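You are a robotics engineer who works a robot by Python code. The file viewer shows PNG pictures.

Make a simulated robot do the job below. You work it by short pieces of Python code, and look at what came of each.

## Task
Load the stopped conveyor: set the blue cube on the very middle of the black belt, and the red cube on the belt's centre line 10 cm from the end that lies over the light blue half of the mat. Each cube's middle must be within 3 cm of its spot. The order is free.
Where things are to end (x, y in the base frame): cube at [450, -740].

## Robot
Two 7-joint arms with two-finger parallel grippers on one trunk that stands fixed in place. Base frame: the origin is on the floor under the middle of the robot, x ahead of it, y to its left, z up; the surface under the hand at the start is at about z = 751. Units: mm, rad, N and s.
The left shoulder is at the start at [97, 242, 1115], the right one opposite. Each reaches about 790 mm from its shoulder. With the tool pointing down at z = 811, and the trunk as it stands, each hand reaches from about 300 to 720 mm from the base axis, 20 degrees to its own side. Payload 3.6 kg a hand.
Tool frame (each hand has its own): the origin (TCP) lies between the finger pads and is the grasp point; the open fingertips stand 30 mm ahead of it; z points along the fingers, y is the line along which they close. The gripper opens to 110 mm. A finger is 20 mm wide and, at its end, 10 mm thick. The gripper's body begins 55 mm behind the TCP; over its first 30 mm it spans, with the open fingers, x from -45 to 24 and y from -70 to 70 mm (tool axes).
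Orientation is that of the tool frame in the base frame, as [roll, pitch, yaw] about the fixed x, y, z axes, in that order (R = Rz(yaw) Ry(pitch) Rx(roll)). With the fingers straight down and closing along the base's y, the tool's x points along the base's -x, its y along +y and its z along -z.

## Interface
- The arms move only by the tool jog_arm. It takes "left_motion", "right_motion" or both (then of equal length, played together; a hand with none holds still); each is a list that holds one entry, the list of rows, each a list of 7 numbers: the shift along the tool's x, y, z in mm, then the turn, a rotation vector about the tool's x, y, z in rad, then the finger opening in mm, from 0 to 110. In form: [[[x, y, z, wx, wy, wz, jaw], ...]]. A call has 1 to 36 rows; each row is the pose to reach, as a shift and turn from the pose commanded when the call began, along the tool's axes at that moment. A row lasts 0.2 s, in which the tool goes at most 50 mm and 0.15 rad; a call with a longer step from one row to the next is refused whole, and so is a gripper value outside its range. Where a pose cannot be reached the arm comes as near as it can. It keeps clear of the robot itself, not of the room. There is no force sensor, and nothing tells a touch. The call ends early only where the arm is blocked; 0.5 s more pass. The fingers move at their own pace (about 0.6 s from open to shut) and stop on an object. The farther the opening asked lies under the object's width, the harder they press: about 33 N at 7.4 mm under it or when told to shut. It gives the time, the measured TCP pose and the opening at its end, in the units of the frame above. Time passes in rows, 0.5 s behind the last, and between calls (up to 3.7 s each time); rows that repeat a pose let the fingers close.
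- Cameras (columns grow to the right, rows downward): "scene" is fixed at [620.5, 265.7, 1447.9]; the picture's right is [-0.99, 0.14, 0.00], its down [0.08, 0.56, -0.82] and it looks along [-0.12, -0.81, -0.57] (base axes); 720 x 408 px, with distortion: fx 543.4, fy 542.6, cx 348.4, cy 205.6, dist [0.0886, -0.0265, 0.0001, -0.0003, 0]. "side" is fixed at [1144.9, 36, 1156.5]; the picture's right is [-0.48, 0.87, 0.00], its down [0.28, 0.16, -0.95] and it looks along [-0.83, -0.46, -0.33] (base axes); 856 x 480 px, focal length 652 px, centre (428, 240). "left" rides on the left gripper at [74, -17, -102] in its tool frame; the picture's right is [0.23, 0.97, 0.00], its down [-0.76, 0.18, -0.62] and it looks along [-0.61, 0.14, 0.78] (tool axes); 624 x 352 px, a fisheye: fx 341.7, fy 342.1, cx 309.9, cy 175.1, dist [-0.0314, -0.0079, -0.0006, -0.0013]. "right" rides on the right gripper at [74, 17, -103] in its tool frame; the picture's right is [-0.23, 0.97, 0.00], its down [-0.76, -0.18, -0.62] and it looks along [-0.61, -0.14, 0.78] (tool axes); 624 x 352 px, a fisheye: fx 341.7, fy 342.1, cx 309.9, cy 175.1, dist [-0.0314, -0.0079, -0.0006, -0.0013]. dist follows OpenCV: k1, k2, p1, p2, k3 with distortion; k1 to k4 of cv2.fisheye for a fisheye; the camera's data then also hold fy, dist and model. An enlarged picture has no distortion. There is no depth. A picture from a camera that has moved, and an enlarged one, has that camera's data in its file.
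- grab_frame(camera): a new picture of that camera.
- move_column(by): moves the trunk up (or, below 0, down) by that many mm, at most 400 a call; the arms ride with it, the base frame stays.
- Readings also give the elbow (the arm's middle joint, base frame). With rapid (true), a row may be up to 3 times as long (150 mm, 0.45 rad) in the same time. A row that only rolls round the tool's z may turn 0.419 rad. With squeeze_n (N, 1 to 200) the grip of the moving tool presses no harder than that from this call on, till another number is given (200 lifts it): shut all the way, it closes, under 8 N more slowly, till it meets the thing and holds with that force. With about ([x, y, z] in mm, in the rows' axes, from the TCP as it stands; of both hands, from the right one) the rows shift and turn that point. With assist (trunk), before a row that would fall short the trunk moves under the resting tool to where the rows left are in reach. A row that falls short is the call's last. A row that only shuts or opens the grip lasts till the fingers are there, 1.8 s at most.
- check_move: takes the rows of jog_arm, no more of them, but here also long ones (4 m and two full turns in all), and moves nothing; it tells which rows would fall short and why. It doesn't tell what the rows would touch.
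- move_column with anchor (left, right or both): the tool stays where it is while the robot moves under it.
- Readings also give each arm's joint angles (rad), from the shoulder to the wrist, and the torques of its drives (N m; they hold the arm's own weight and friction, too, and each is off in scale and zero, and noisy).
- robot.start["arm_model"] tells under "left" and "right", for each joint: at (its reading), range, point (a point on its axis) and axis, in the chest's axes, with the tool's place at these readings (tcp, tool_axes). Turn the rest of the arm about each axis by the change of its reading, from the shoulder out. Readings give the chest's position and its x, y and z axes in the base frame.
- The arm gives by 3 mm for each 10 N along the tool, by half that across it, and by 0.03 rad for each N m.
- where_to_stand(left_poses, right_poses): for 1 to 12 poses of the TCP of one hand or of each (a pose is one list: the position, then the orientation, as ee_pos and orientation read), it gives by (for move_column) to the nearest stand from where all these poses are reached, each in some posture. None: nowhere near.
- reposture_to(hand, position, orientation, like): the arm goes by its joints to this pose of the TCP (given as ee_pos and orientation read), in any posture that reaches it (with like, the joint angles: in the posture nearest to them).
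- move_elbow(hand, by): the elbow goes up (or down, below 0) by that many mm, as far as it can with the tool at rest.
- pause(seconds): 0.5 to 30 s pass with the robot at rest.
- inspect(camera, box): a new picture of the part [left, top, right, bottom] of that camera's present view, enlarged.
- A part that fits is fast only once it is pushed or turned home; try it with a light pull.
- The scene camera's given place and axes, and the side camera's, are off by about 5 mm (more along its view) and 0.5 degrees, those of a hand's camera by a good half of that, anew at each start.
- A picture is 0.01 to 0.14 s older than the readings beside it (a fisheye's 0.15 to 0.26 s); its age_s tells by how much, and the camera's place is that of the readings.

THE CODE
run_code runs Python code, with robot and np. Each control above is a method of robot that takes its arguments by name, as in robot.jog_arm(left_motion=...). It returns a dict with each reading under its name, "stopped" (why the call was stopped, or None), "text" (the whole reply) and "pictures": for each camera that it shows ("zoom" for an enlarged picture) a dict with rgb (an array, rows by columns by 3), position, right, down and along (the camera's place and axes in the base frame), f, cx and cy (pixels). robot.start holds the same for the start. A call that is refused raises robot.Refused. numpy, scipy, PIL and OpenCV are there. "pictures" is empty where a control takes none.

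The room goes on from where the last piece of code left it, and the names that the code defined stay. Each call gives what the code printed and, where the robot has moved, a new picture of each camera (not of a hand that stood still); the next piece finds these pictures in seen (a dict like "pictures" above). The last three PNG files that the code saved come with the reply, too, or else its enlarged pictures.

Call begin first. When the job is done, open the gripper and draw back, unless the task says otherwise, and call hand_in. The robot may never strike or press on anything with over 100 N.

Request:
begin()

```text
The code runs in /workdir/runs/start0.
t: 0.0
left_ee_pos: [413.3, -12.5, 1070.7]
left_orientation: [3.141, -0.003, 3.14]
left_width: 110.2
left_joint angles: [2.251, 0.201, -1.602, 1.751, 2.634, -1.885, 2.142]
left_joint torques: [11.04, 2.08, 5.81, -3.23, 0.17, 0.02, -0.01]
left_elbow: [378.7, 273.9, 1254.4]
right_ee_pos: [369.4, -391.0, 1040.8]
right_orientation: [-3.139, -0.001, -3.139]
right_width: 110.1
right_joint angles: [1.45, 1.457, -0.787, 2.176, 2.841, -2.566, 1.784]
right_joint torques: [7.92, 3.61, 8.19, -0.93, -0.09, -0.04, 0.03]
right_elbow: [157.3, -547.9, 1115.8]
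trunk travel left (down, up): [-233.0, 530.0]
chest position: [78.4, 0.1, 1119.6]
chest axes: [[0.9766, 0.0, -0.2149], [0.0, 1.0, 0.0002], [0.2149, -0.0002, 0.9766]]
at 0 s; pictures: scene, right, left, side
```

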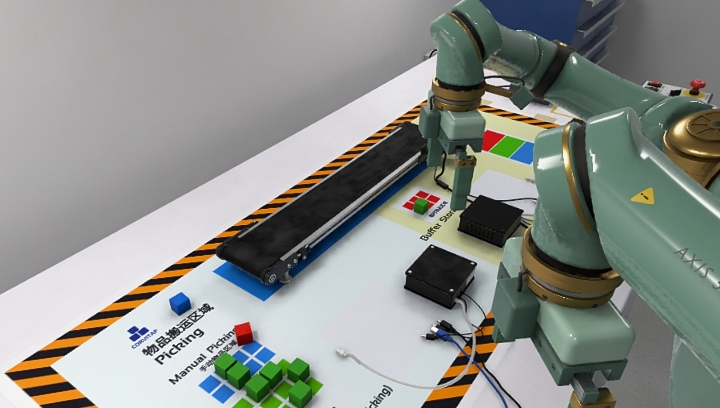

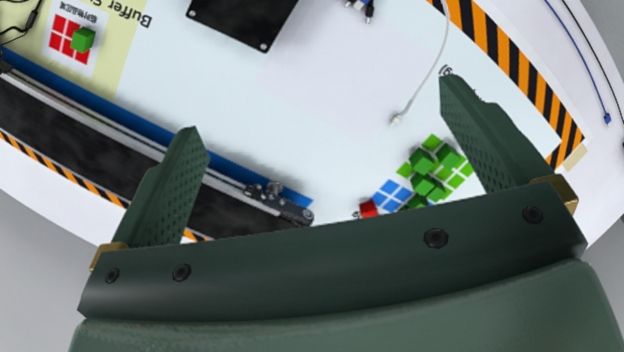

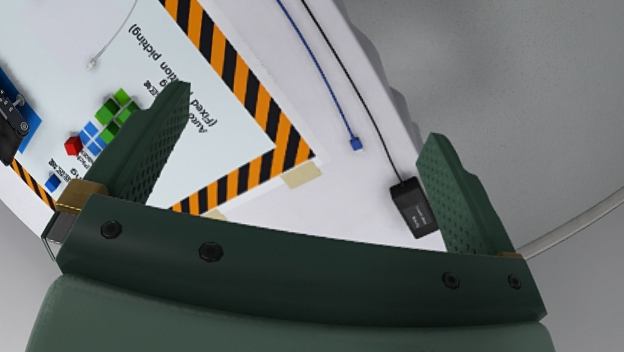

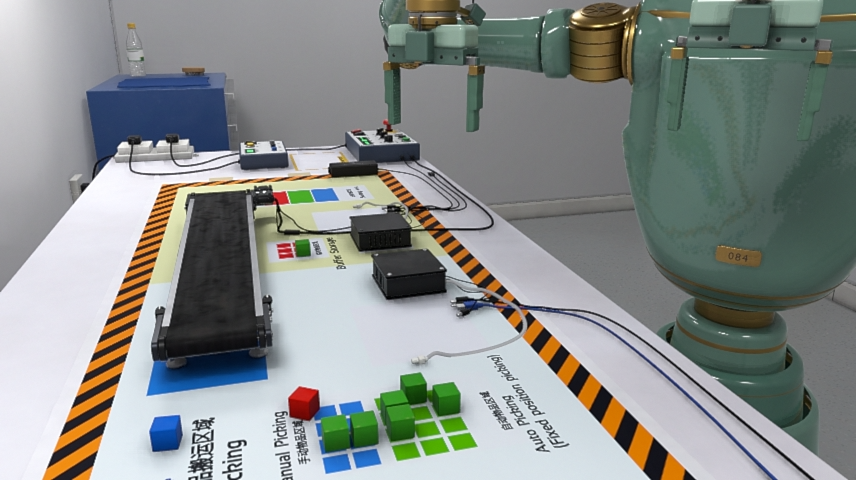

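```python
import numpy as np, cv2
from PIL import Image
S=robot.start
print(S.keys())
for k,p in S['pictures'].items():
    print(k,{a:(b if a!='rgb' else b.shape) for a,b in p.items()})
print(S['arm_model'])
z1=robot.inspect(camera='scene',box=[130,270,350,408])
z2=robot.inspect(camera='side',box=[130,340,490,480])
for z in (z1,z2):
    print({a:(b if a!='rgb' else b.shape) for a,b in z['pictures']['zoom'].items()})
```

```text
dict_keys(['stopped', 'text', 't', 'left_ee_pos', 'left_orientation', 'left_width', 'left_joint angles', 'left_joint torques', 'left_elbow', 'right_ee_pos', 'right_orientation', 'right_width', 'right_joint angles', 'right_joint torques', 'right_elbow', 'trunk travel left (down, up)', 'chest position', 'chest axes', 'pictures', 'arm_model'])
scene {'position': array([ 620.5,  265.7, 1447.9]), 'right': array([-0.9894,  0.145 ,  0.    ]), 'down': array([ 0.0824,  0.562 , -0.823 ]), 'along': array([-0.1193, -0.8143, -0.568 ]), 'f': 543.4, 'cx': 348.4, 'cy': 205.6, 'fy': 542.6, 'dist': array([ 0.0886, -0.0265,  0.0001, -0.0003,  0.    ]), 'model': 'radial', 'age_s': 0.026, 'rgb': (408, 720, 3)}
right {'position': array([ 294.6, -372.5, 1143.4]), 'right': array([ 0.2261,  0.9741, -0.0019]), 'down': array([ 0.7616, -0.1756,  0.6239]), 'along': array([ 0.6074, -0.1425, -0.7815]), 'f': 341.7, 'cx': 309.9, 'cy': 175.1, 'fy': 342.1, 'dist': array([-0.0314, -0.0079, -0.0006, -0.0013]), 'model': 'fisheye', 'age_s': 0.183, 'rgb': (352, 624, 3)}
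left {'position': array([ 338.7,  -30.3, 1173.3]), 'right': array([-2.269e-01,  9.739e-01,  7.000e-04]), 'down': array([0.7618, 0.1771, 0.6231]), 'along': array([ 0.6067,  0.1419, -0.7821]), 'f': 341.7, 'cx': 309.9, 'cy': 175.1, 'fy': 342.1, 'dist': array([-0.0314, -0.0079, -0.0006, -0.0013]), 'model': 'fisheye', 'age_s': 0.196, 'rgb': (352, 624, 3)}
side {'position': array([1144.9,   36. , 1156.5]), 'right': array([-0.4848,  0.8746,  0.    ]), 'down': array([ 0.285 ,  0.158 , -0.9454]), 'along': array([-0.8269, -0.4584, -0.3259]), 'f': 652.2, 'cx': 428.0, 'cy': 240.0, 'age_s': 0.027, 'rgb': (480, 856, 3)}
{'left': {'at': [2.25147, 0.20036, -1.60308, 1.75039, 2.63283, -1.88461, 2.14134], 'range': [[-1.15192, 2.96706], [-0.40143, 2.56563], [-2.56563, 2.56563], [0.03491, 2.51327], [-2.86234, 2.86234], [-2.86234, 2.86234], [-3.00197, 3.00197]], 'point': [[19.4, 173.9, 0.1], [19.4, 241.9, 0.1], [90.6, 260.6, 57.9], [262.0, 275.5, 195.6], [288.0, 184.0, 212.8], [295.1, -11.7, 210.5], [306.9, -11.7, 156.8]], 'axis': [[0.0, -1.0, 0.0002], [-0.6298, 0.0002, 0.7768], [-0.7613, -0.1991, -0.6171], [0.6245, 0.0314, -0.7804], [-0.0359, 0.9993, 0.0114], [-0.8193, 0.4673, 0.3322], [-0.2145, -0.0002, 0.9767]], 'slides': [False, False, False, False, False, False, False], 'tcp': [335.8, -11.7, 25.0], 'tool_axes': [[-0.9767, -0.0005, -0.2145], [-0.0005, 1.0, 0.0001], [0.2145, 0.0002, -0.9767]]}, 'right': {'at': [1.45107, 1.45805, -0.78767, 2.17695, 2.84192, -2.56528, 1.78425], 'range': [[-1.15192, 2.96706], [-0.40143, 2.56563], [-2.56563, 2.56563], [0.03491, 2.51327], [-2.86234, 2.86234], [-2.86234, 2.86234], [-3.00197, 3.00197]], 'point': [[19.3, -173.5, 0.2], [19.3, -241.5, 0.2], [29.8, -334.5, -1.0], [77.0, -549.2, 14.1], [146.1, -513.5, 71.4], [259.7, -389.8, 172.2], [271.6, -389.8, 118.4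]], 'axis': [[0.0, -1.0, 0.0002], [-0.1189, -0.0002, -0.9929], [0.1116, -0.9937, -0.0132], [-0.6118, -0.0791, 0.7871], [0.58, 0.6317, 0.5144], [0.9338, 0.1843, -0.3068], [0.215, -0.0015, -0.9766]], 'slides': [False, False, False, False, False, False, False], 'tcp': [300.6, -390.1, -13.4], 'tool_axes': [[-0.9766, -0.0018, -0.215], [-0.0015, 1.0, -0.0019], [0.215, -0.0015, -0.9766]]}}
{'position': array([ 620.5,  265.7, 1447.9]), 'right': array([-0.9894,  0.145 ,  0.    ]), 'down': array([ 0.0824,  0.562 , -0.823 ]), 'along': array([-0.1193, -0.8143, -0.568 ]), 'f': 1634.1, 'cx': 681.1, 'cy': -191.3, 'age_s': 0.026, 'rgb': (411, 720, 3)}
{'position': array([1144.9,   36. , 1156.5]), 'right': array([-0.4848,  0.8746,  0.    ]), 'down': array([ 0.285 ,  0.158 , -0.9454]), 'along': array([-0.8269, -0.4584, -0.3259]), 'f': 1550.9, 'cx': 708.6, 'cy': -90.7, 'age_s': 0.027, 'rgb': (480, 856, 3)}
at 0 s; pictures: 002_zoom.png, 003_zoom.png
```

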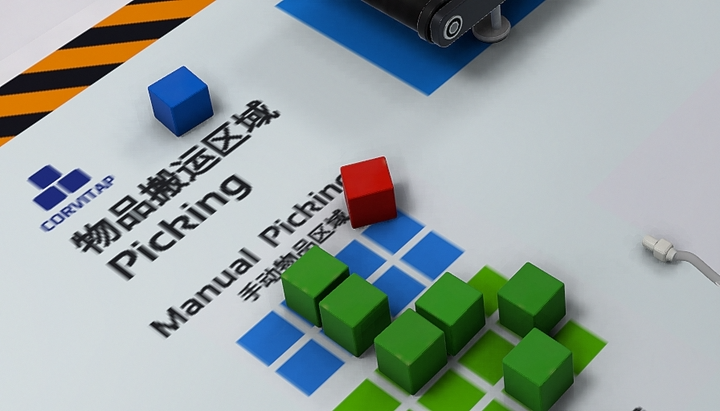

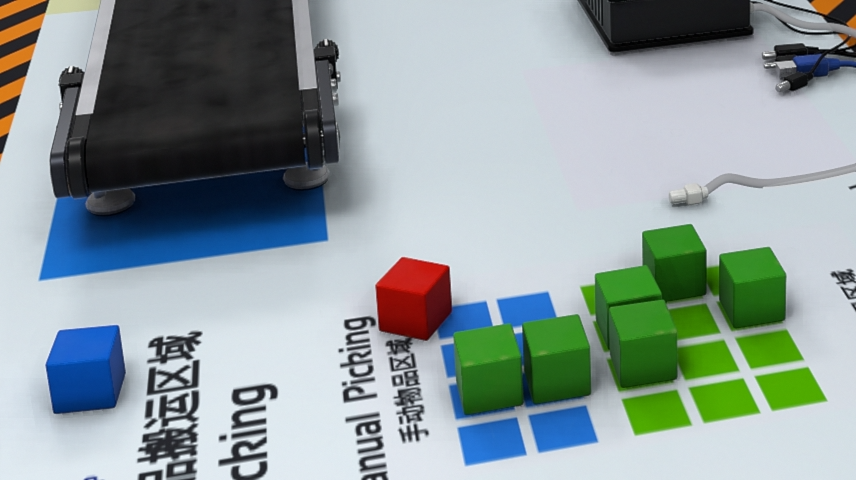

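```python
from scipy.spatial.transform import Rotation as Rot
from scipy.optimize import least_squares
def ray(p,u,v):
    f=p['f']; fy=p.get('fy',f)
    K=np.array([[f,0,p['cx']],[0,fy,p['cy']],[0,0,1.]])
    pt=np.array([[[u,v]]],float)
    m=p.get('model')
    if m=='fisheye': x,y=cv2.fisheye.undistortPoints(pt,K,np.array(p['dist'],float))[0,0]
    elif m=='radial': x,y=cv2.undistortPoints(pt,K,np.array(p['dist'],float))[0,0]
    else: x,y=(u-p['cx'])/f,(v-p['cy'])/fy
    d=x*np.array(p['right'])+y*np.array(p['down'])+np.array(p['along'])
    return np.array(p['position'],float),d/np.linalg.norm(d)
def proj(p,P):
    P=np.atleast_2d(np.array(P,float))-p['position']
    c=np.stack([P@p['right'],P@p['down'],P@p['along']],1)
    f=p['f']; fy=p.get('fy',f)
    K=np.array([[f,0,p['cx']],[0,fy,p['cy']],[0,0,1.]])
    m=p.get('model')
    if m=='fisheye': return cv2.fisheye.projectPoints(c[None],np.zeros(3),np.zeros(3),K,np.array(p['dist'],float))[0][0]
    if m=='radial': return cv2.projectPoints(c,np.zeros(3),np.zeros(3),K,np.array(p['dist'],float))[0][:,0]
    return np.stack([f*c[:,0]/c[:,2]+p['cx'],fy*c[:,1]/c[:,2]+p['cy']],1)
def onz(p,u,v,z):
    o,d=ray(p,u,v); return o+d*(z-o[2])/d[2]
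def tri(*obs):
    A=np.zeros((3,3));b=np.zeros(3);rs=[]
    for p,u,v in obs:
        o,d=ray(p,u,v);M=np.eye(3)-np.outer(d,d);A+=M;b+=M@o;rs.append((o,M))
    X=np.linalg.solve(A,b)
    return X.round(1),[round(float(np.linalg.norm(M@(X-o))),1) for o,M in rs]
np.set_printoptions(suppress=True,precision=3)
Z1=z1['pictures']['zoom'];Z2=z2['pictures']['zoom']
print('blue top',tri((Z1,178,87),(Z2,85,343)))
print('red top',tri((Z1,367,177),(Z2,414,273)))
print('blue sheet corner',tri((Z1,429,95),(Z2,327,240)))
print('blue sheet corner',tri((Z1,275,6),(Z2,39,279)))
print('blue sq corner',tri((Z1,236,342),(Z2,466,465)))
za=robot.inspect(camera='scene',box=[200,100,460,310])['pictures']['zoom']
zb=robot.inspect(camera='side',box=[120,170,340,400])['pictures']['zoom']
zc=robot.inspect(camera='side',box=[160,170,300,250])['pictures']['zoom']
```

```text
blue top (array([ 804.3, -437.6,  793.3]), [1.5, 1.5])
red top (array([ 698.4, -357.2,  790.9]), [0.7, 0.7])
blue sheet corner (array([ 666. , -438.7,  766.7]), [1.2, 1.2])
blue sheet corner (array([ 758.7, -526.4,  770.2]), [1.7, 1.7])
blue sq corner (array([ 764.6, -279.7,  767.1]), [0.1, 0.1])
at 0 s; pictures: 004_zoom.png, 005_zoom.png, 006_zoom.png
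```

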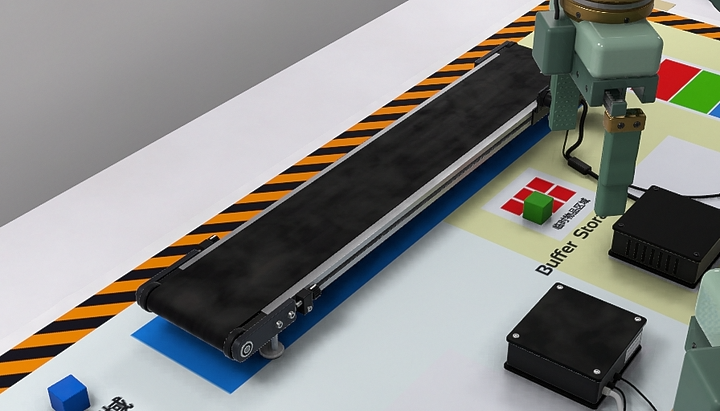

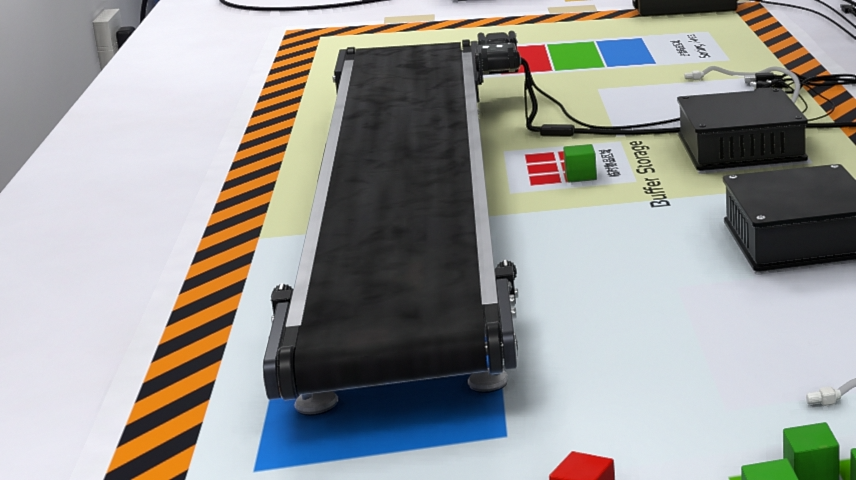

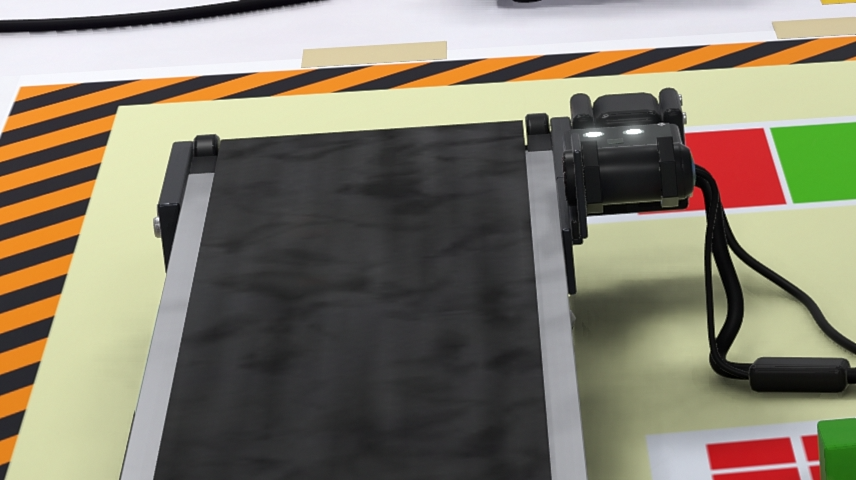

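```python
zd=robot.inspect(camera='scene',box=[205,225,325,295])['pictures']['zoom']
ze=robot.inspect(camera='scene',box=[350,105,470,175])['pictures']['zoom']
zf=robot.inspect(camera='side',box=[140,290,285,375])['pictures']['zoom']
```

```text
at 0 s; pictures: 007_zoom.png, 008_zoom.png, 009_zoom.png
```

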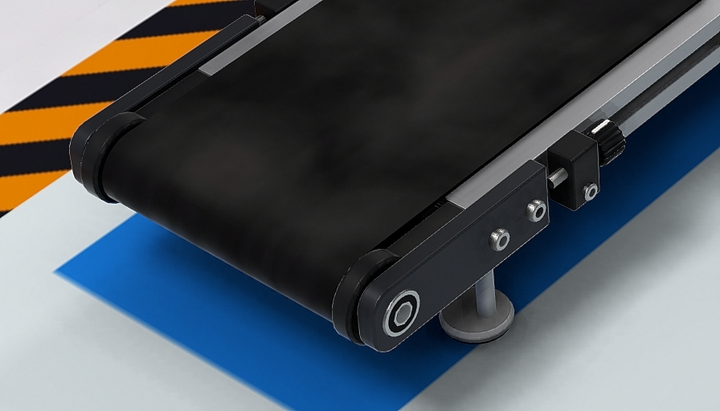

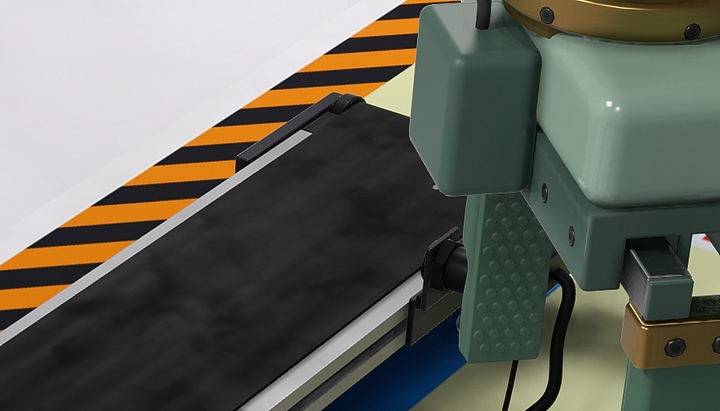

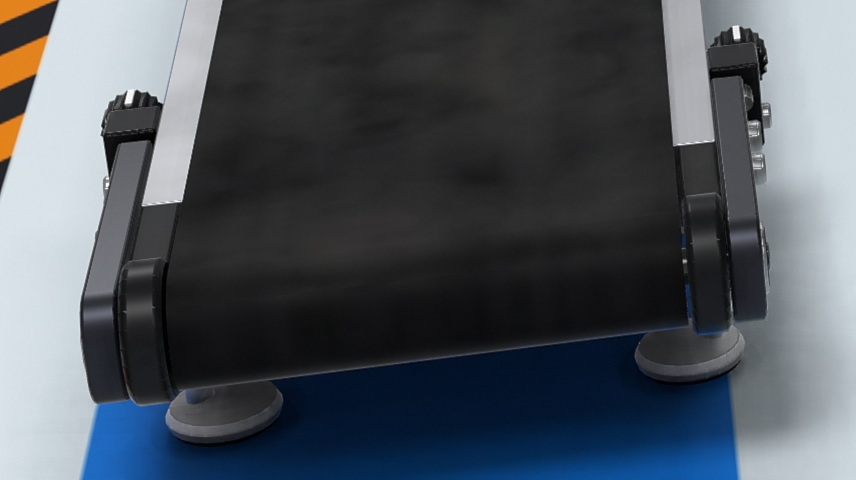

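```python
a=tri((zd,211,75),(zf,182,202));print('near far-rail inner',a)
b=tri((zd,447,197),(zf,674,145));print('near near-rail inner',b)
print('near nearrail outer',tri((zd,465,208),(zf,714,141)))
c=tri((ze,312,133),(zc,214,173));print('far far-rail inner',c)
print('far near rail',onz(zc,526,151,c[0][2]))
print('foot',tri((zd,478,318),(zf,690,352)))
d=c[0]-a[0];print(np.linalg.norm(d),np.degrees(np.arctan2(d[1],d[0])),np.linalg.norm(b[0]-a[0]))
for P in ([804,-437,780],[698,-357,780],[450,-740,830],[620,-570,830]):
    for yaw in (np.pi,np.pi-0.8,np.pi+0.8):
        r=robot.where_to_stand(right_poses=[list(P)+[np.pi,0,yaw]])
        print(P,round(yaw,2),r['text'])
```

```text
near far-rail inner (array([ 703.2, -547.3,  825.3]), [3.0, 3.0])
near near-rail inner (array([ 632.5, -481.5,  822.7]), [2.0, 2.0])
near nearrail outer (array([ 627.4, -475.2,  823. ]), [2.1, 2.1])
far far-rail inner (array([ 306.4, -943.1,  826.4]), [3.3, 3.3])
far near rail [ 244.788 -865.888  826.4  ]
foot (array([ 626.6, -487.7,  768.8]), [1.1, 1.1])
560.4543603184832 -135.07228835366104 96.61723448743501
[804, -437, 780] 3.14 by: None
[804, -437, 780] 2.34 by: None
[804, -437, 780] 3.94 by: None
[698, -357, 780] 3.14 by: -200.0
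[698, -357, 780] 2.34 by: -200.0
[698, -357, 780] 3.94 by: -200.0
[450, -740, 830] 3.14 by: None
[450, -740, 830] 2.34 by: None
[450, -740, 830] 3.94 by: None
[620, -570, 830] 3.14 by: -200.0
[620, -570, 830] 2.34 by: -200.0
[620, -570, 830] 3.94 by: -200.0
at 0 s; pictures: scene, side
```

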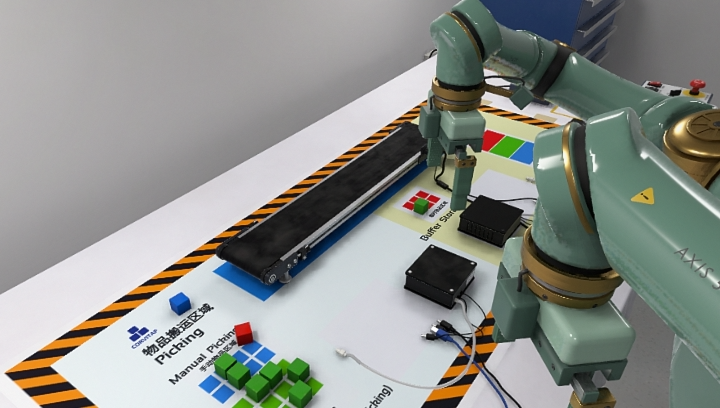

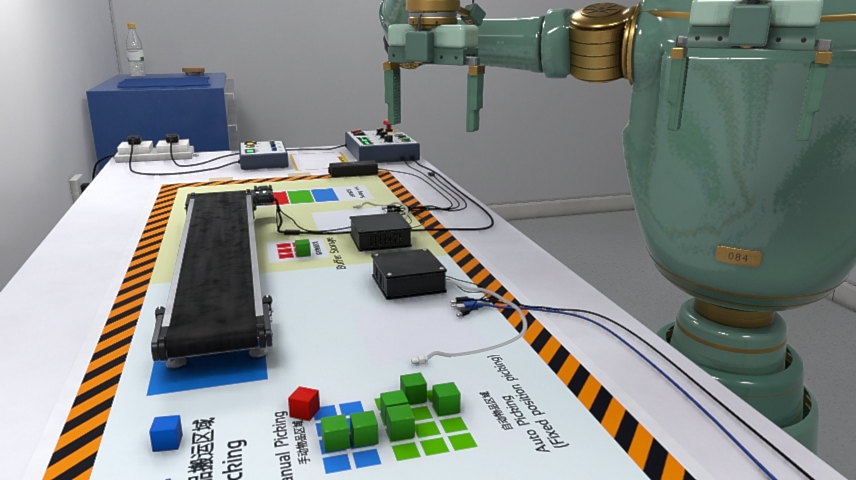

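```python
def poly(p,pts,z):
    P=np.array([onz(p,u,v,z) for u,v in pts]); 
    e=np.roll(P,-1,0)-P
    print(P.mean(0),np.linalg.norm(e,axis=1),np.degrees(np.arctan2(e[:,1],e[:,0])))
poly(Z1,[(148,87),(184,66),(208,86),(171,108)],776)
poly(Z2,[(57,329),(119,325),(111,358),(47,363)],776)
poly(Z1,[(341,167),(384,156),(394,187),(349,198)],776)
poly(Z2,[(402,257),(450,264),(427,291),(377,283)],776)
def Rtool(az,tilt,roll=0):
    # az: heading (deg) toward which fingers lean; tilt from vertical (deg); roll about tool z (deg)
    R0=Rot.from_euler('xyz',[np.pi,0,np.pi]).as_matrix()
    return (Rot.from_euler('z',az,degrees=True)*Rot.from_euler('y',-tilt,degrees=True)).as_matrix()@R0@Rot.from_euler('z',roll,degrees=True).as_matrix()
def eul(R): return [float(x) for x in Rot.from_matrix(R).as_euler('xyz')]
print(Rtool(-45,30))
for nm,P,az in (('blue',[795,-455,768],-45),('blue',[795,-455,768],-15),('mid',[450,-740,825],-45),('mid',[450,-740,825],-55),('red',[690,-372,768],-20),('redspot',[610,-580,825],-45)):
    for t in (0,10,20,30,40,50):
        r=robot.where_to_stand(right_poses=[list(P)+eul(Rtool(az,t))])
        print(nm,az,t,r['text'])
```

```text
[ 809.786 -458.805  776.   ] [24.054 24.61  24.553 24.525] [-141.733  129.062   38.074  -52.101]
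[ 789.393 -457.928  776.   ] [25.269 23.869 25.056 24.402] [ 125.618   41.353  -53.208 -138.258]
[ 700.247 -372.458  776.   ] [23.836 24.272 24.37  23.722] [-168.385  102.933   10.338  -78.313]
[ 681.092 -371.896  776.   ] [23.571 22.865 24.095 22.558] [ 104.529   12.085  -76.271 -169.274]
[[-0.612  0.707  0.354]
 [ 0.612  0.707 -0.354]
 [-0.5    0.    -0.866]]
blue -45 0 by: None
blue -45 10 by: None
blue -45 20 by: None
blue -45 30 by: -200.0
blue -45 40 by: -200.0
blue -45 50 by: -200.0
blue -15 0 by: None
blue -15 10 by: None
blue -15 20 by: None
blue -15 30 by: -200.0
blue -15 40 by: -200.0
blue -15 50 by: -200.0
mid -45 0 by: None
mid -45 10 by: -200.0
mid -45 20 by: -200.0
mid -45 30 by: -200.0
mid -45 40 by: -100.0
mid -45 50 by: -100.0
mid -55 0 by: None
mid -55 10 by: -200.0
mid -55 20 by: -200.0
mid -55 30 by: -200.0
mid -55 40 by: -100.0
mid -55 50 by: -100.0
red -20 0 by: -200.0
red -20 10 by: -200.0
red -20 20 by: -200.0
red -20 30 by: -100.0
red -20 40 by: -100.0
red -20 50 by: -100.0
redspot -45 0 by: -200.0
redspot -45 10 by: -200.0
redspot -45 20 by: -200.0
redspot -45 30 by: -100.0
redspot -45 40 by: -100.0
redspot -45 50 by: -100.0
at 0 s; pictures: scene, side
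```

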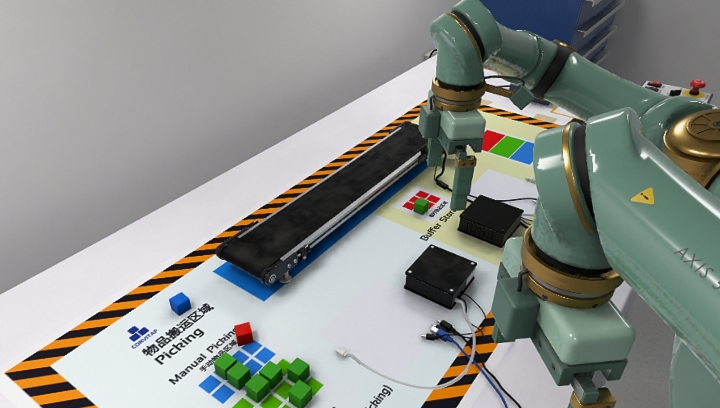

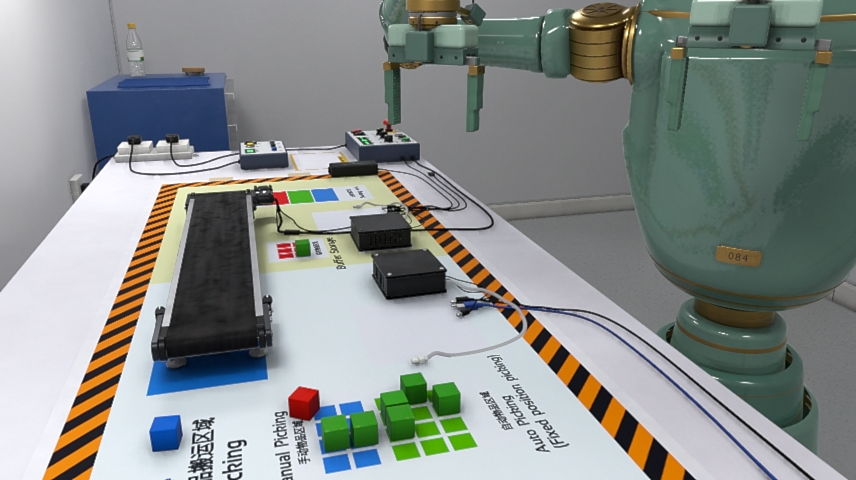

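```python
sd=seen['side'];sc=seen['scene']
for uv in ((788,478),(650,355),(520,243),(425,163)): print(onz(sd,*uv,751))
L=S['pictures']['left']
for uv in ((340,10),(400,120),(440,240)): print('L',onz(L,*uv,751))
z=robot.inspect(camera='scene',box=[400,20,580,220])
z=robot.inspect(camera='side',box=[340,0,560,150])
z=robot.inspect(camera='side',box=[560,150,856,480])
```

```text
[546.227  85.573 751.   ]
[369.734 -73.351 751.   ]
[  47.221 -374.476  751.   ]
[-479.334 -874.364  751.   ]
L [407.222  23.692 751.   ]
L [537.716 150.125 751.   ]
L [770.014 340.75  751.   ]
at 0 s; pictures: 060_zoom.png, 061_zoom.png, 062_zoom.png
```

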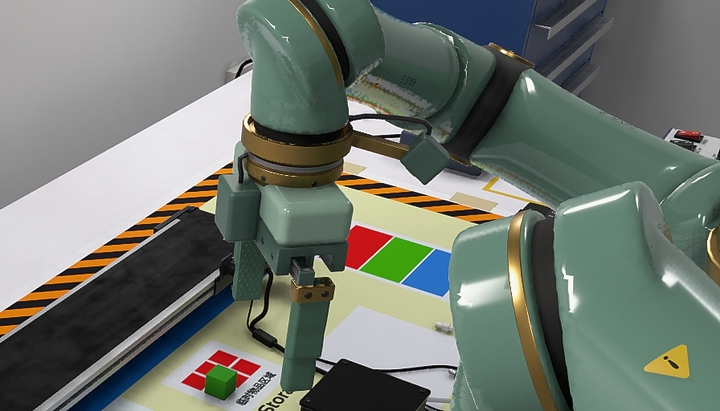

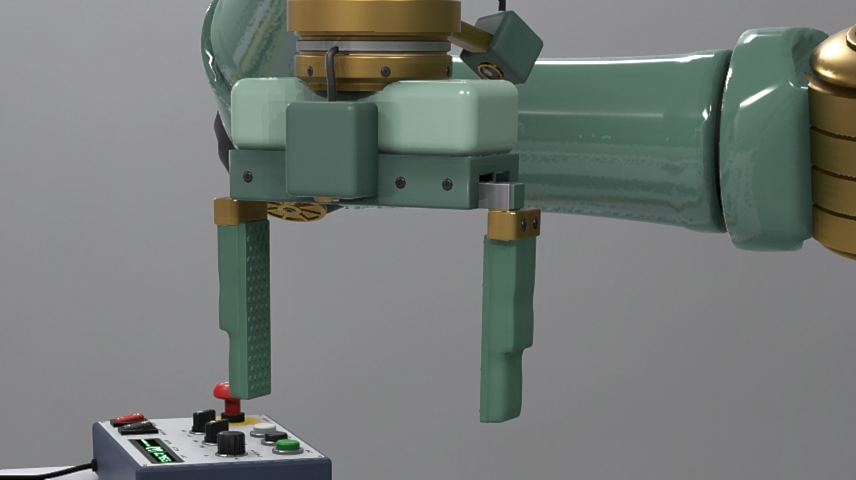

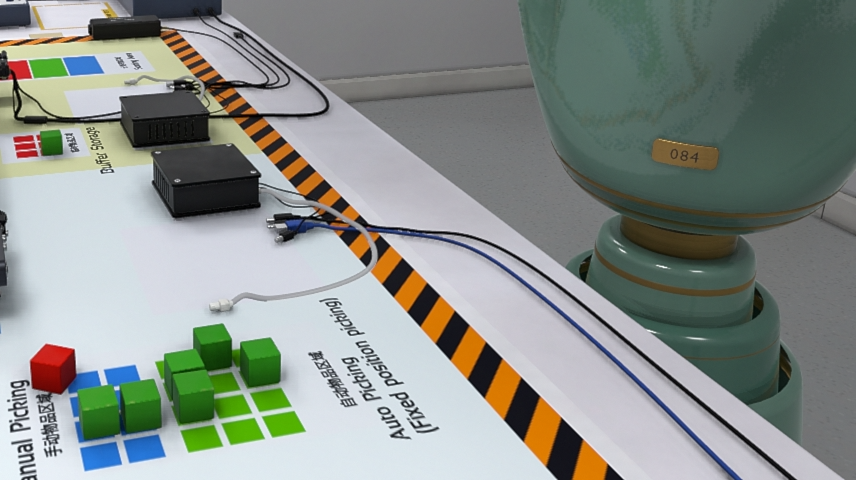

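```python
def show(r):
    for k in ('stopped','t','right_ee_pos','right_orientation','right_width','right_joint angles','right_joint torques','right_elbow','left_ee_pos','left_elbow','trunk travel left (down, up)','chest position','chest axes'):
        print(k,r.get(k))
r=robot.move_column(by=-100,anchor='both');print(r['text'])
```

```text
t: 1.4
left_ee_pos: [411.8, -13.5, 1070.3]
left_orientation: [3.141, -0.003, 3.14]
left_width: 110.2
left_joint angles: [2.283, 0.199, -1.592, 1.745, 2.665, -1.901, 2.15]
left_joint torques: [10.26, 1.68, 5.51, -3.18, 0.05, 0.06, -0.03]
left_elbow: [374.0, 277.1, 1250.8]
right_ee_pos: [368.9, -391.1, 1041.2]
right_orientation: [-3.141, -0.001, -3.139]
right_width: 110.1
right_joint angles: [1.822, 1.48, -1.134, 2.175, 2.859, -2.534, 1.758]
right_joint torques: [7.23, 0.02, 8.45, -1.19, -0.18, 0.03, -0.02]
right_elbow: [156.0, -551.1, 1119.5]
right hand out of reach, approached as far as the arm can: row 1
trunk travel left (down, up): [-221.0, 542.0]
chest position: [81.4, -1.9, 1111.0]
chest axes: [[0.9743, 0.0, -0.2251], [0.0, 1.0, 0.0002], [0.2251, -0.0002, 0.9743]]
at 1 s; pictures: scene, side
```

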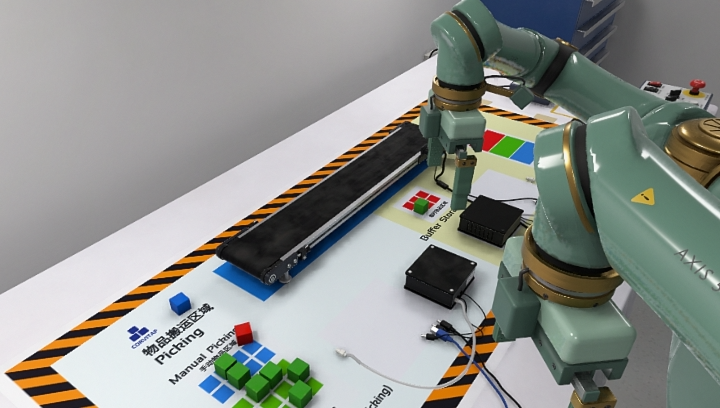

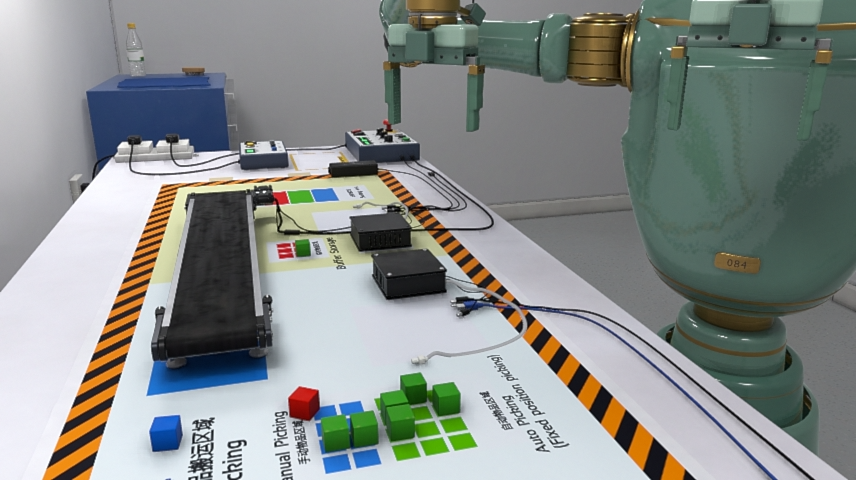

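```python
last=r
def pose(r=None,h='right'):
    r=r or last
    return np.array(r[h+'_ee_pos'],float),Rot.from_euler('xyz',r[h+'_orientation']).as_matrix()
def mkrows(way,jaw,step=30,astep=0.1,h='right',hold=0):
    p0,R0=pose(h=h); rows=[]; pp,Rp=p0,R0
    for P,R in way:
        P=np.array(P,float); R=Rp if R is None else R
        w=Rot.from_matrix(Rp.T@R).as_rotvec()
        n=max(1,int(np.ceil(max(np.linalg.norm(P-pp)/step,np.linalg.norm(w)/astep))))
        for i in range(1,n+1):
            s=i/n; Pi=pp+(P-pp)*s; Ri=Rp@Rot.from_rotvec(w*s).as_matrix()
            rows.append([float(x) for x in (*(R0.T@(Pi-p0)),*Rot.from_matrix(R0.T@Ri).as_rotvec(),jaw)])
        pp,Rp=P,R
    rows+=[rows[-1]]*hold
    return rows
def go(way,jaw,step=30,astep=0.1,h='right',hold=1,**kw):
    global last
    rows=mkrows(way,jaw,step,astep,h,hold)
    last=robot.jog_arm(**{h+'_motion':[rows]},**kw)
    p,R=pose(h=h)
    extra=[l for l in last['text'].split('\n') if not l.startswith(('t:','left_','right_','trunk travel','chest'))]
    Rt=way[-1][1]
    print('at',p,'err',p-np.array(way[-1][0]),'rot err',None if Rt is None else np.degrees(Rot.from_matrix(R@Rt.T).as_rotvec()),'w',last[h+'_width'],'stopped',last['stopped'],extra)
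    print('  q',last[h+'_joint angles'],'tau',last[h+'_joint torques'],'elbow',last[h+'_elbow'],'chest',last['chest position'])
    return last
def chk(way,jaw=60,step=45,astep=0.14,h='right'):
    rows=mkrows(way,jaw,step,astep,h)
    print(robot.check_move(**{h+'_motion':[rows]})['text'])
W=[([560,-400,1060],Rtool(-20,20))]
chk(W)
```

```text
every row is in reach
at 1 s; pictures: scene, side
```

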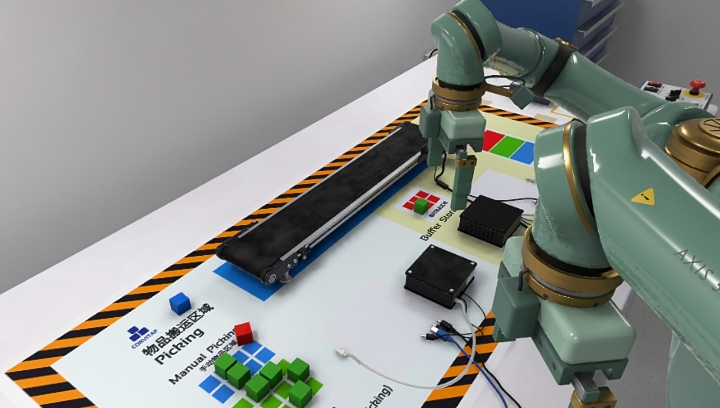

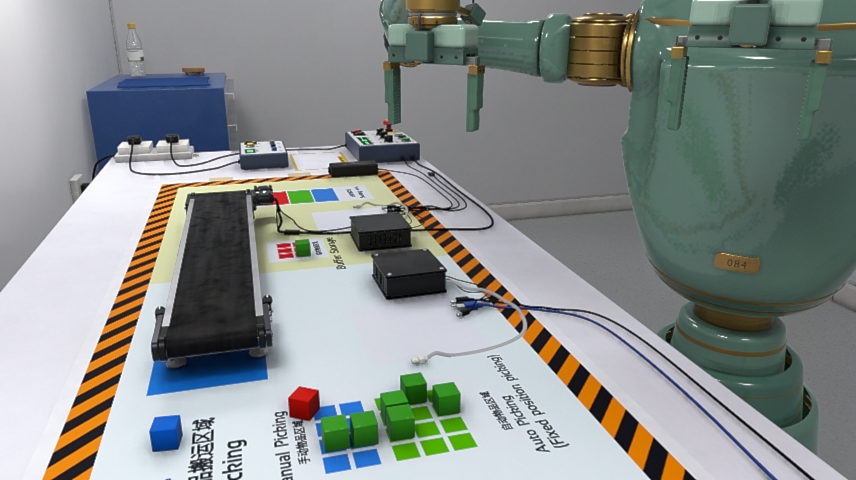

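```python
go(W,110)
V0=robot.grab_frame(camera='right')['pictures']['right']
last=robot.move_column(by=-100);print(last['text'])
```

```text
at [ 559.4 -399.5 1061.8] err [-0.6  0.5  1.8] rot err [ 0.183 -0.063  0.098] w 110.1 stopped None ["right joints allow a turn about the tool's z of: [1.396, -5.061]"]
  q [1.745, 1.075, -1.075, 1.691, 2.133, -2.272, 1.689] tau [13.83, 1.17, 9.65, 0.46, -0.39, 0.02, -0.02] elbow [268.4, -503.4, 1113.2] chest [79.8, -0.0, 1112.4]
t: 5.2
left_ee_pos: [410.9, -12.1, 971.4]
left_orientation: [3.141, 0.002, -3.14]
left_width: 110.2
left_joint angles: [2.613, 0.195, -1.738, 1.883, 2.712, -1.641, 2.054]
left_joint torques: [8.61, 2.38, 4.5, -4.43, 0.05, 0.08, -0.08]
left_elbow: [387.1, 274.7, 1201.7]
right_ee_pos: [559.8, -400.1, 960.9]
right_orientation: [3.138, 0.355, 2.791]
right_width: 110.1
right_joint angles: [1.974, 1.213, -1.199, 1.873, 2.199, -2.213, 1.738]
right_joint torques: [11.93, -0.34, 9.0, -0.31, -0.41, -0.01, -0.01]
right_elbow: [276.7, -526.2, 1026.1]
trunk travel left (down, up): [-126.0, 637.0]
chest position: [122.2, 0.6, 1013.4]
chest axes: [[0.9395, 0.0, -0.3426], [0.0, 1.0, 0.0001], [0.3426, -0.0001, 0.9395]]
at 5 s; pictures: scene, right, left, side
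```

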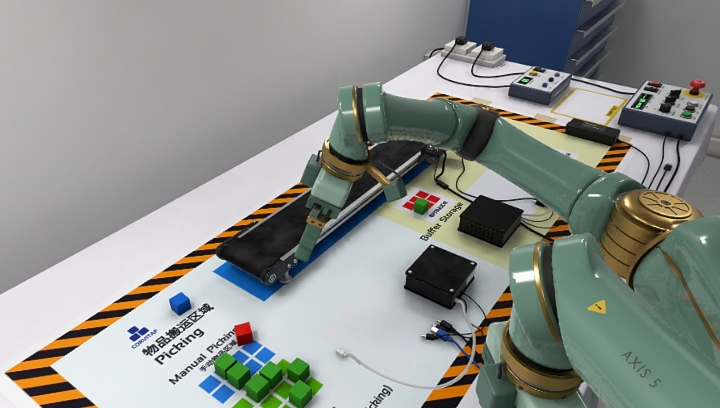

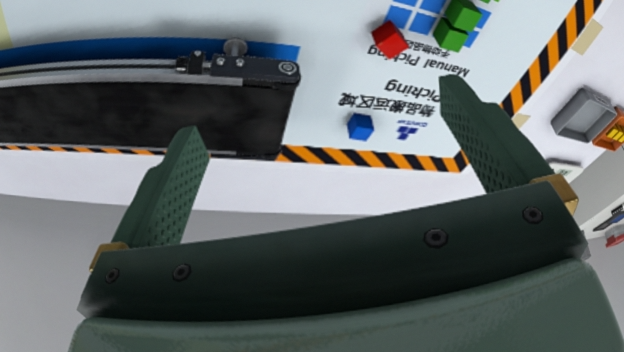

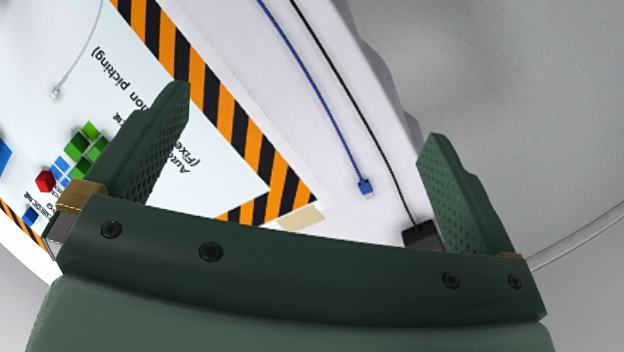

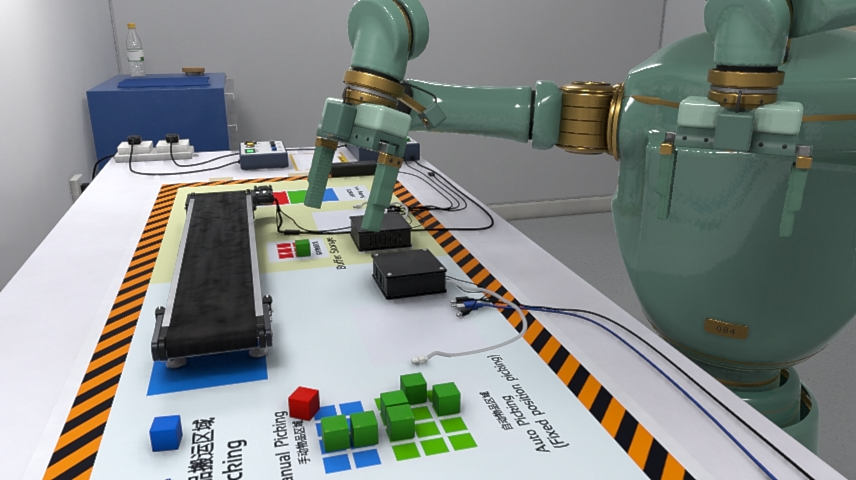

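```python
V1=seen['right']
Z3=robot.inspect(camera='right',box=[200,0,500,170])['pictures']['zoom']
last=robot.move_column(by=-100,anchor='right');print(last['text'])
```

```text
t: 7.4
left_ee_pos: [412.7, -11.9, 871.2]
left_orientation: [-3.141, -0.001, -3.14]
left_width: 110.2
left_joint angles: [2.859, 0.187, -1.717, 2.007, 2.756, -1.545, 2.108]
left_joint torques: [7.32, 3.46, 4.11, -4.82, 0.08, 0.09, -0.06]
left_elbow: [413.7, 272.7, 1122.1]
right_ee_pos: [558.9, -398.9, 960.5]
right_orientation: [3.137, 0.352, 2.79]
right_width: 110.1
right_joint angles: [2.506, 1.199, -1.295, 1.838, 2.698, -2.628, 2.049]
right_joint torques: [10.35, -3.1, 8.31, -1.24, -0.39, -0.07, -0.01]
right_elbow: [312.5, -522.2, 968.1]
trunk travel left (down, up): [-26.0, 737.0]
chest position: [173.3, -0.2, 913.3]
chest axes: [[0.8767, 0.0001, -0.4811], [0.0, 1.0, 0.0002], [0.4811, -0.0002, 0.8767]]
at 7 s; pictures: scene, left, side, 071_zoom.png
```

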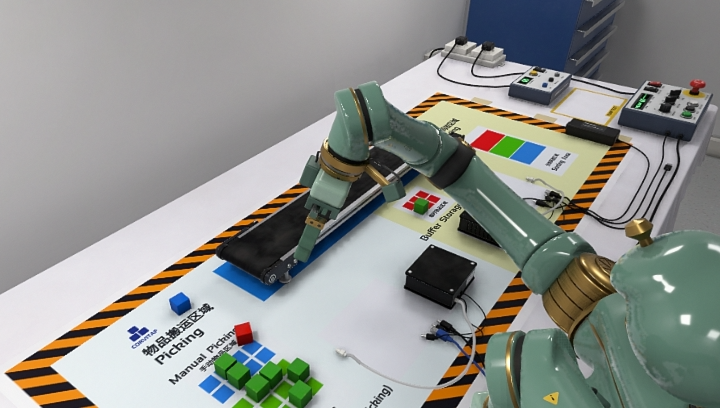

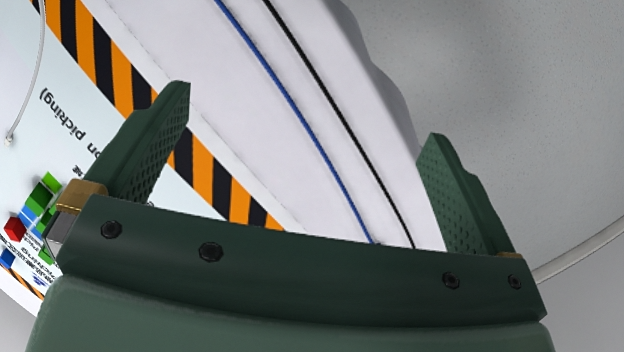

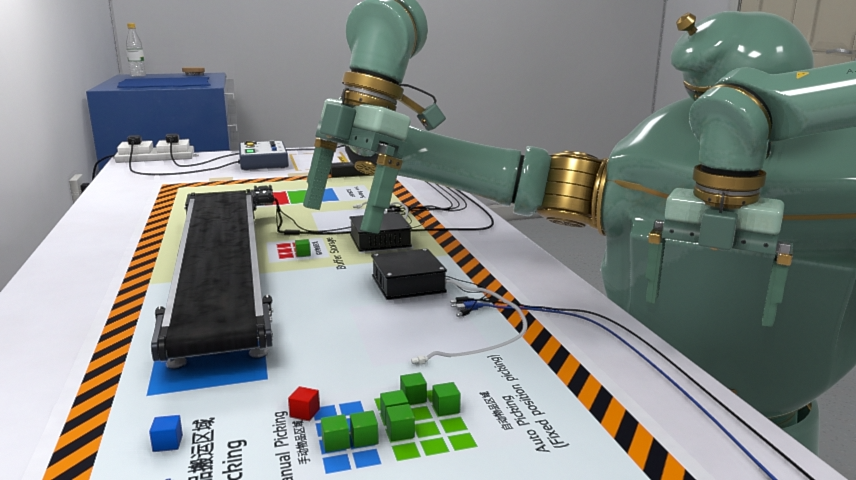

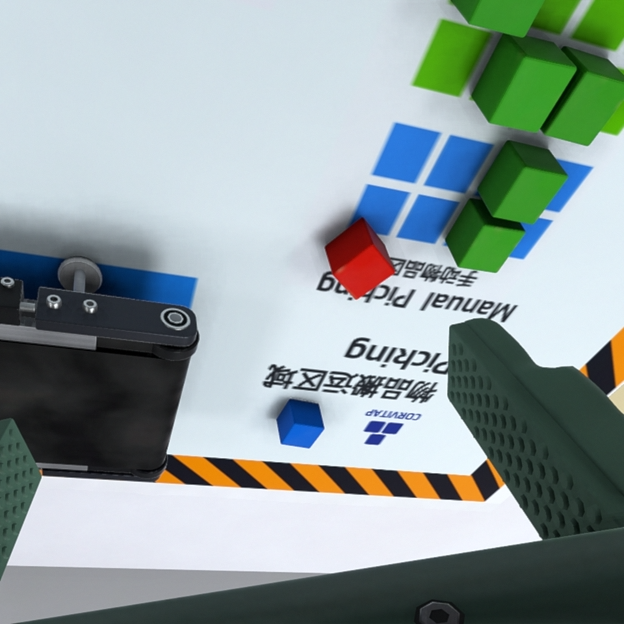

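```python
print('blue sheet corner',onz(Z3,196,278,751),tri((Z3,196,278),(Z1,429,95)),tri((Z3,196,278),(Z2,327,240)))
print('blue sq corner',onz(Z3,395,123,751),tri((Z3,395,123),(Z2,550,292)),tri((Z3,395,123),(Z1,464,251)))
for uv in ((315,270),(354,302),(410,338),(450,299)): print('green',onz(Z1,*uv,776))
W=[([690,-372,880],Rtool(11.5,10))]
chk(W)
print(robot.where_to_stand(right_poses=[[690,-372,783]+eul(Rtool(11.5,10))])['text'])
```

```text
blue sheet corner [ 649.823 -448.858  751.   ] (array([ 663. , -457.5,  742. ]), [7.4, 7.4]) (array([ 650.4, -450.5,  752.7]), [2.4, 2.4])
blue sq corner [ 635.094 -328.091  751.   ] (array([ 634.7, -329.5,  753.1]), [1.5, 1.5]) (array([ 644.9, -331.2,  747.9]), [7.7, 7.7])
green [ 725.965 -312.009  776.   ]
green [ 705.778 -288.701  776.   ]
green [ 678.09  -262.688  776.   ]
green [ 657.889 -283.556  776.   ]
every row is in reach
by: 0.0
at 7 s; pictures: scene, side
```

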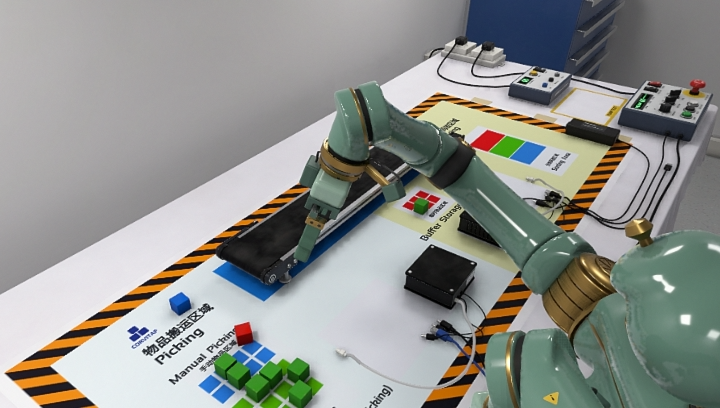

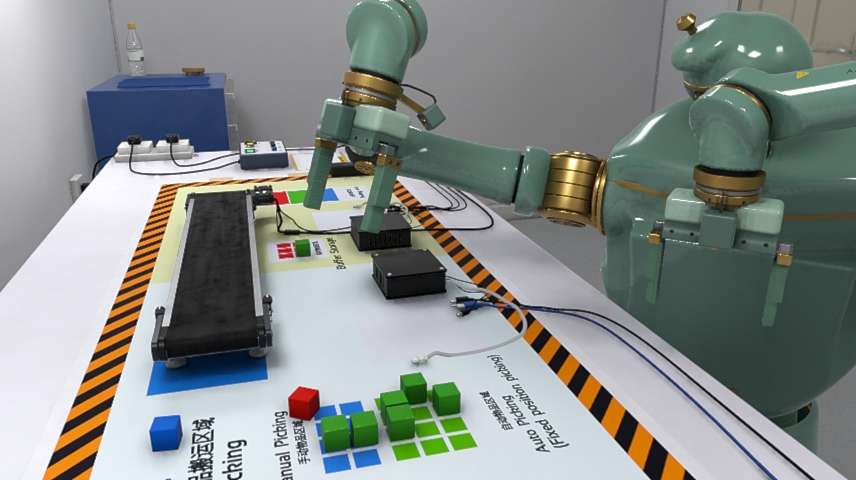

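```python
Rr=Rtool(11.5,10)
go([([670,-374,870],Rr)],55)
V2=robot.grab_frame(camera='right')['pictures']['right']
print(proj(V2,[[682,-371,776]]))
```

```text
at [ 669.5 -375.9  867.9] err [-0.5 -1.9 -2.1] rot err [ 0.026  0.329 -0.278] w 55.3 stopped None ["right joints allow a turn about the tool's z of: [2.094, -4.538]"]
  q [2.149, 0.935, -1.176, 1.417, 2.389, -2.377, 1.162] tau [16.47, 0.3, 8.68, 0.62, -0.08, -0.04, 0.05] elbow [395.5, -475.9, 929.2] chest [173.2, -0.1, 913.6]
[[311.186  65.478]]
at 10 s; pictures: scene, right, side
```

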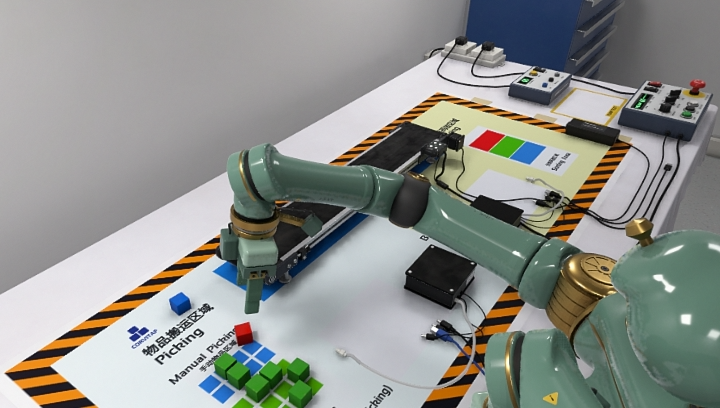

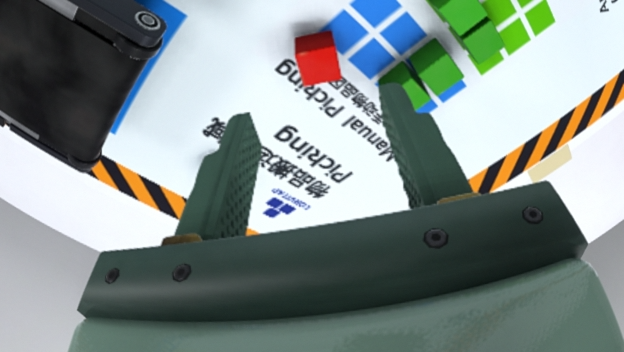

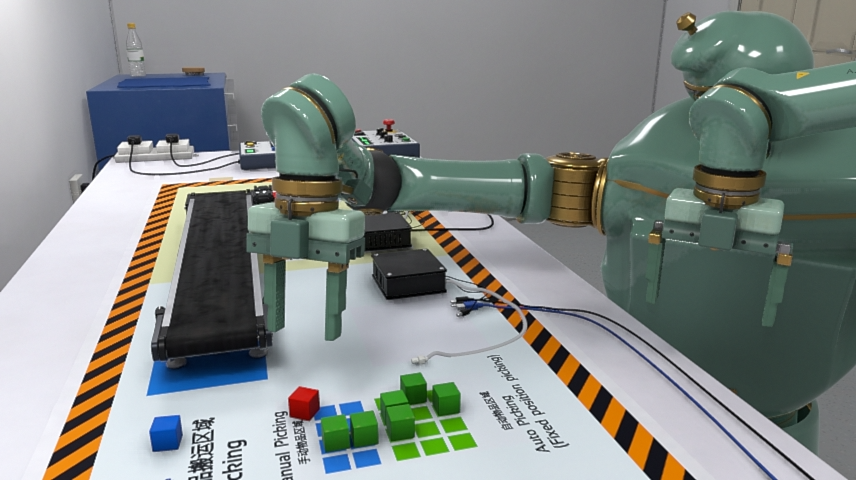

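```python
Z4=robot.inspect(camera='right',box=[220,0,440,140])['pictures']['zoom']
Z5=robot.inspect(camera='right',box=[60,0,260,180])['pictures']['zoom']
Z6=robot.inspect(camera='side',box=[230,290,400,440])['pictures']['zoom']
def tips(r=None):
    r=r or last
    p,R=pose(r);w=r['right_width']/2
    return np.array([p+R@np.array([x,s*y,30]) for s in (-1,1) for x,y in ((10,w),(-10,w),(-10,w+10),(10,w+10))])
print(proj(Z4,tips()));print(proj(Z6,tips()))
```

```text
[[ 82.158 454.19 ]
 [118.182 544.242]
 [ 69.488 553.851]
 [ 29.853 465.422]
 [390.261 388.028]
 [403.62  487.917]
 [458.362 477.115]
 [449.644 375.276]]
[[327.662 131.717]
 [296.352 148.824]
 [269.323 144.518]
 [301.23  127.596]
 [477.877 155.132]
 [450.078 173.317]
 [478.671 177.872]
 [505.795 159.484]]
at 10 s; pictures: 080_zoom.png, 081_zoom.png, 082_zoom.png
```

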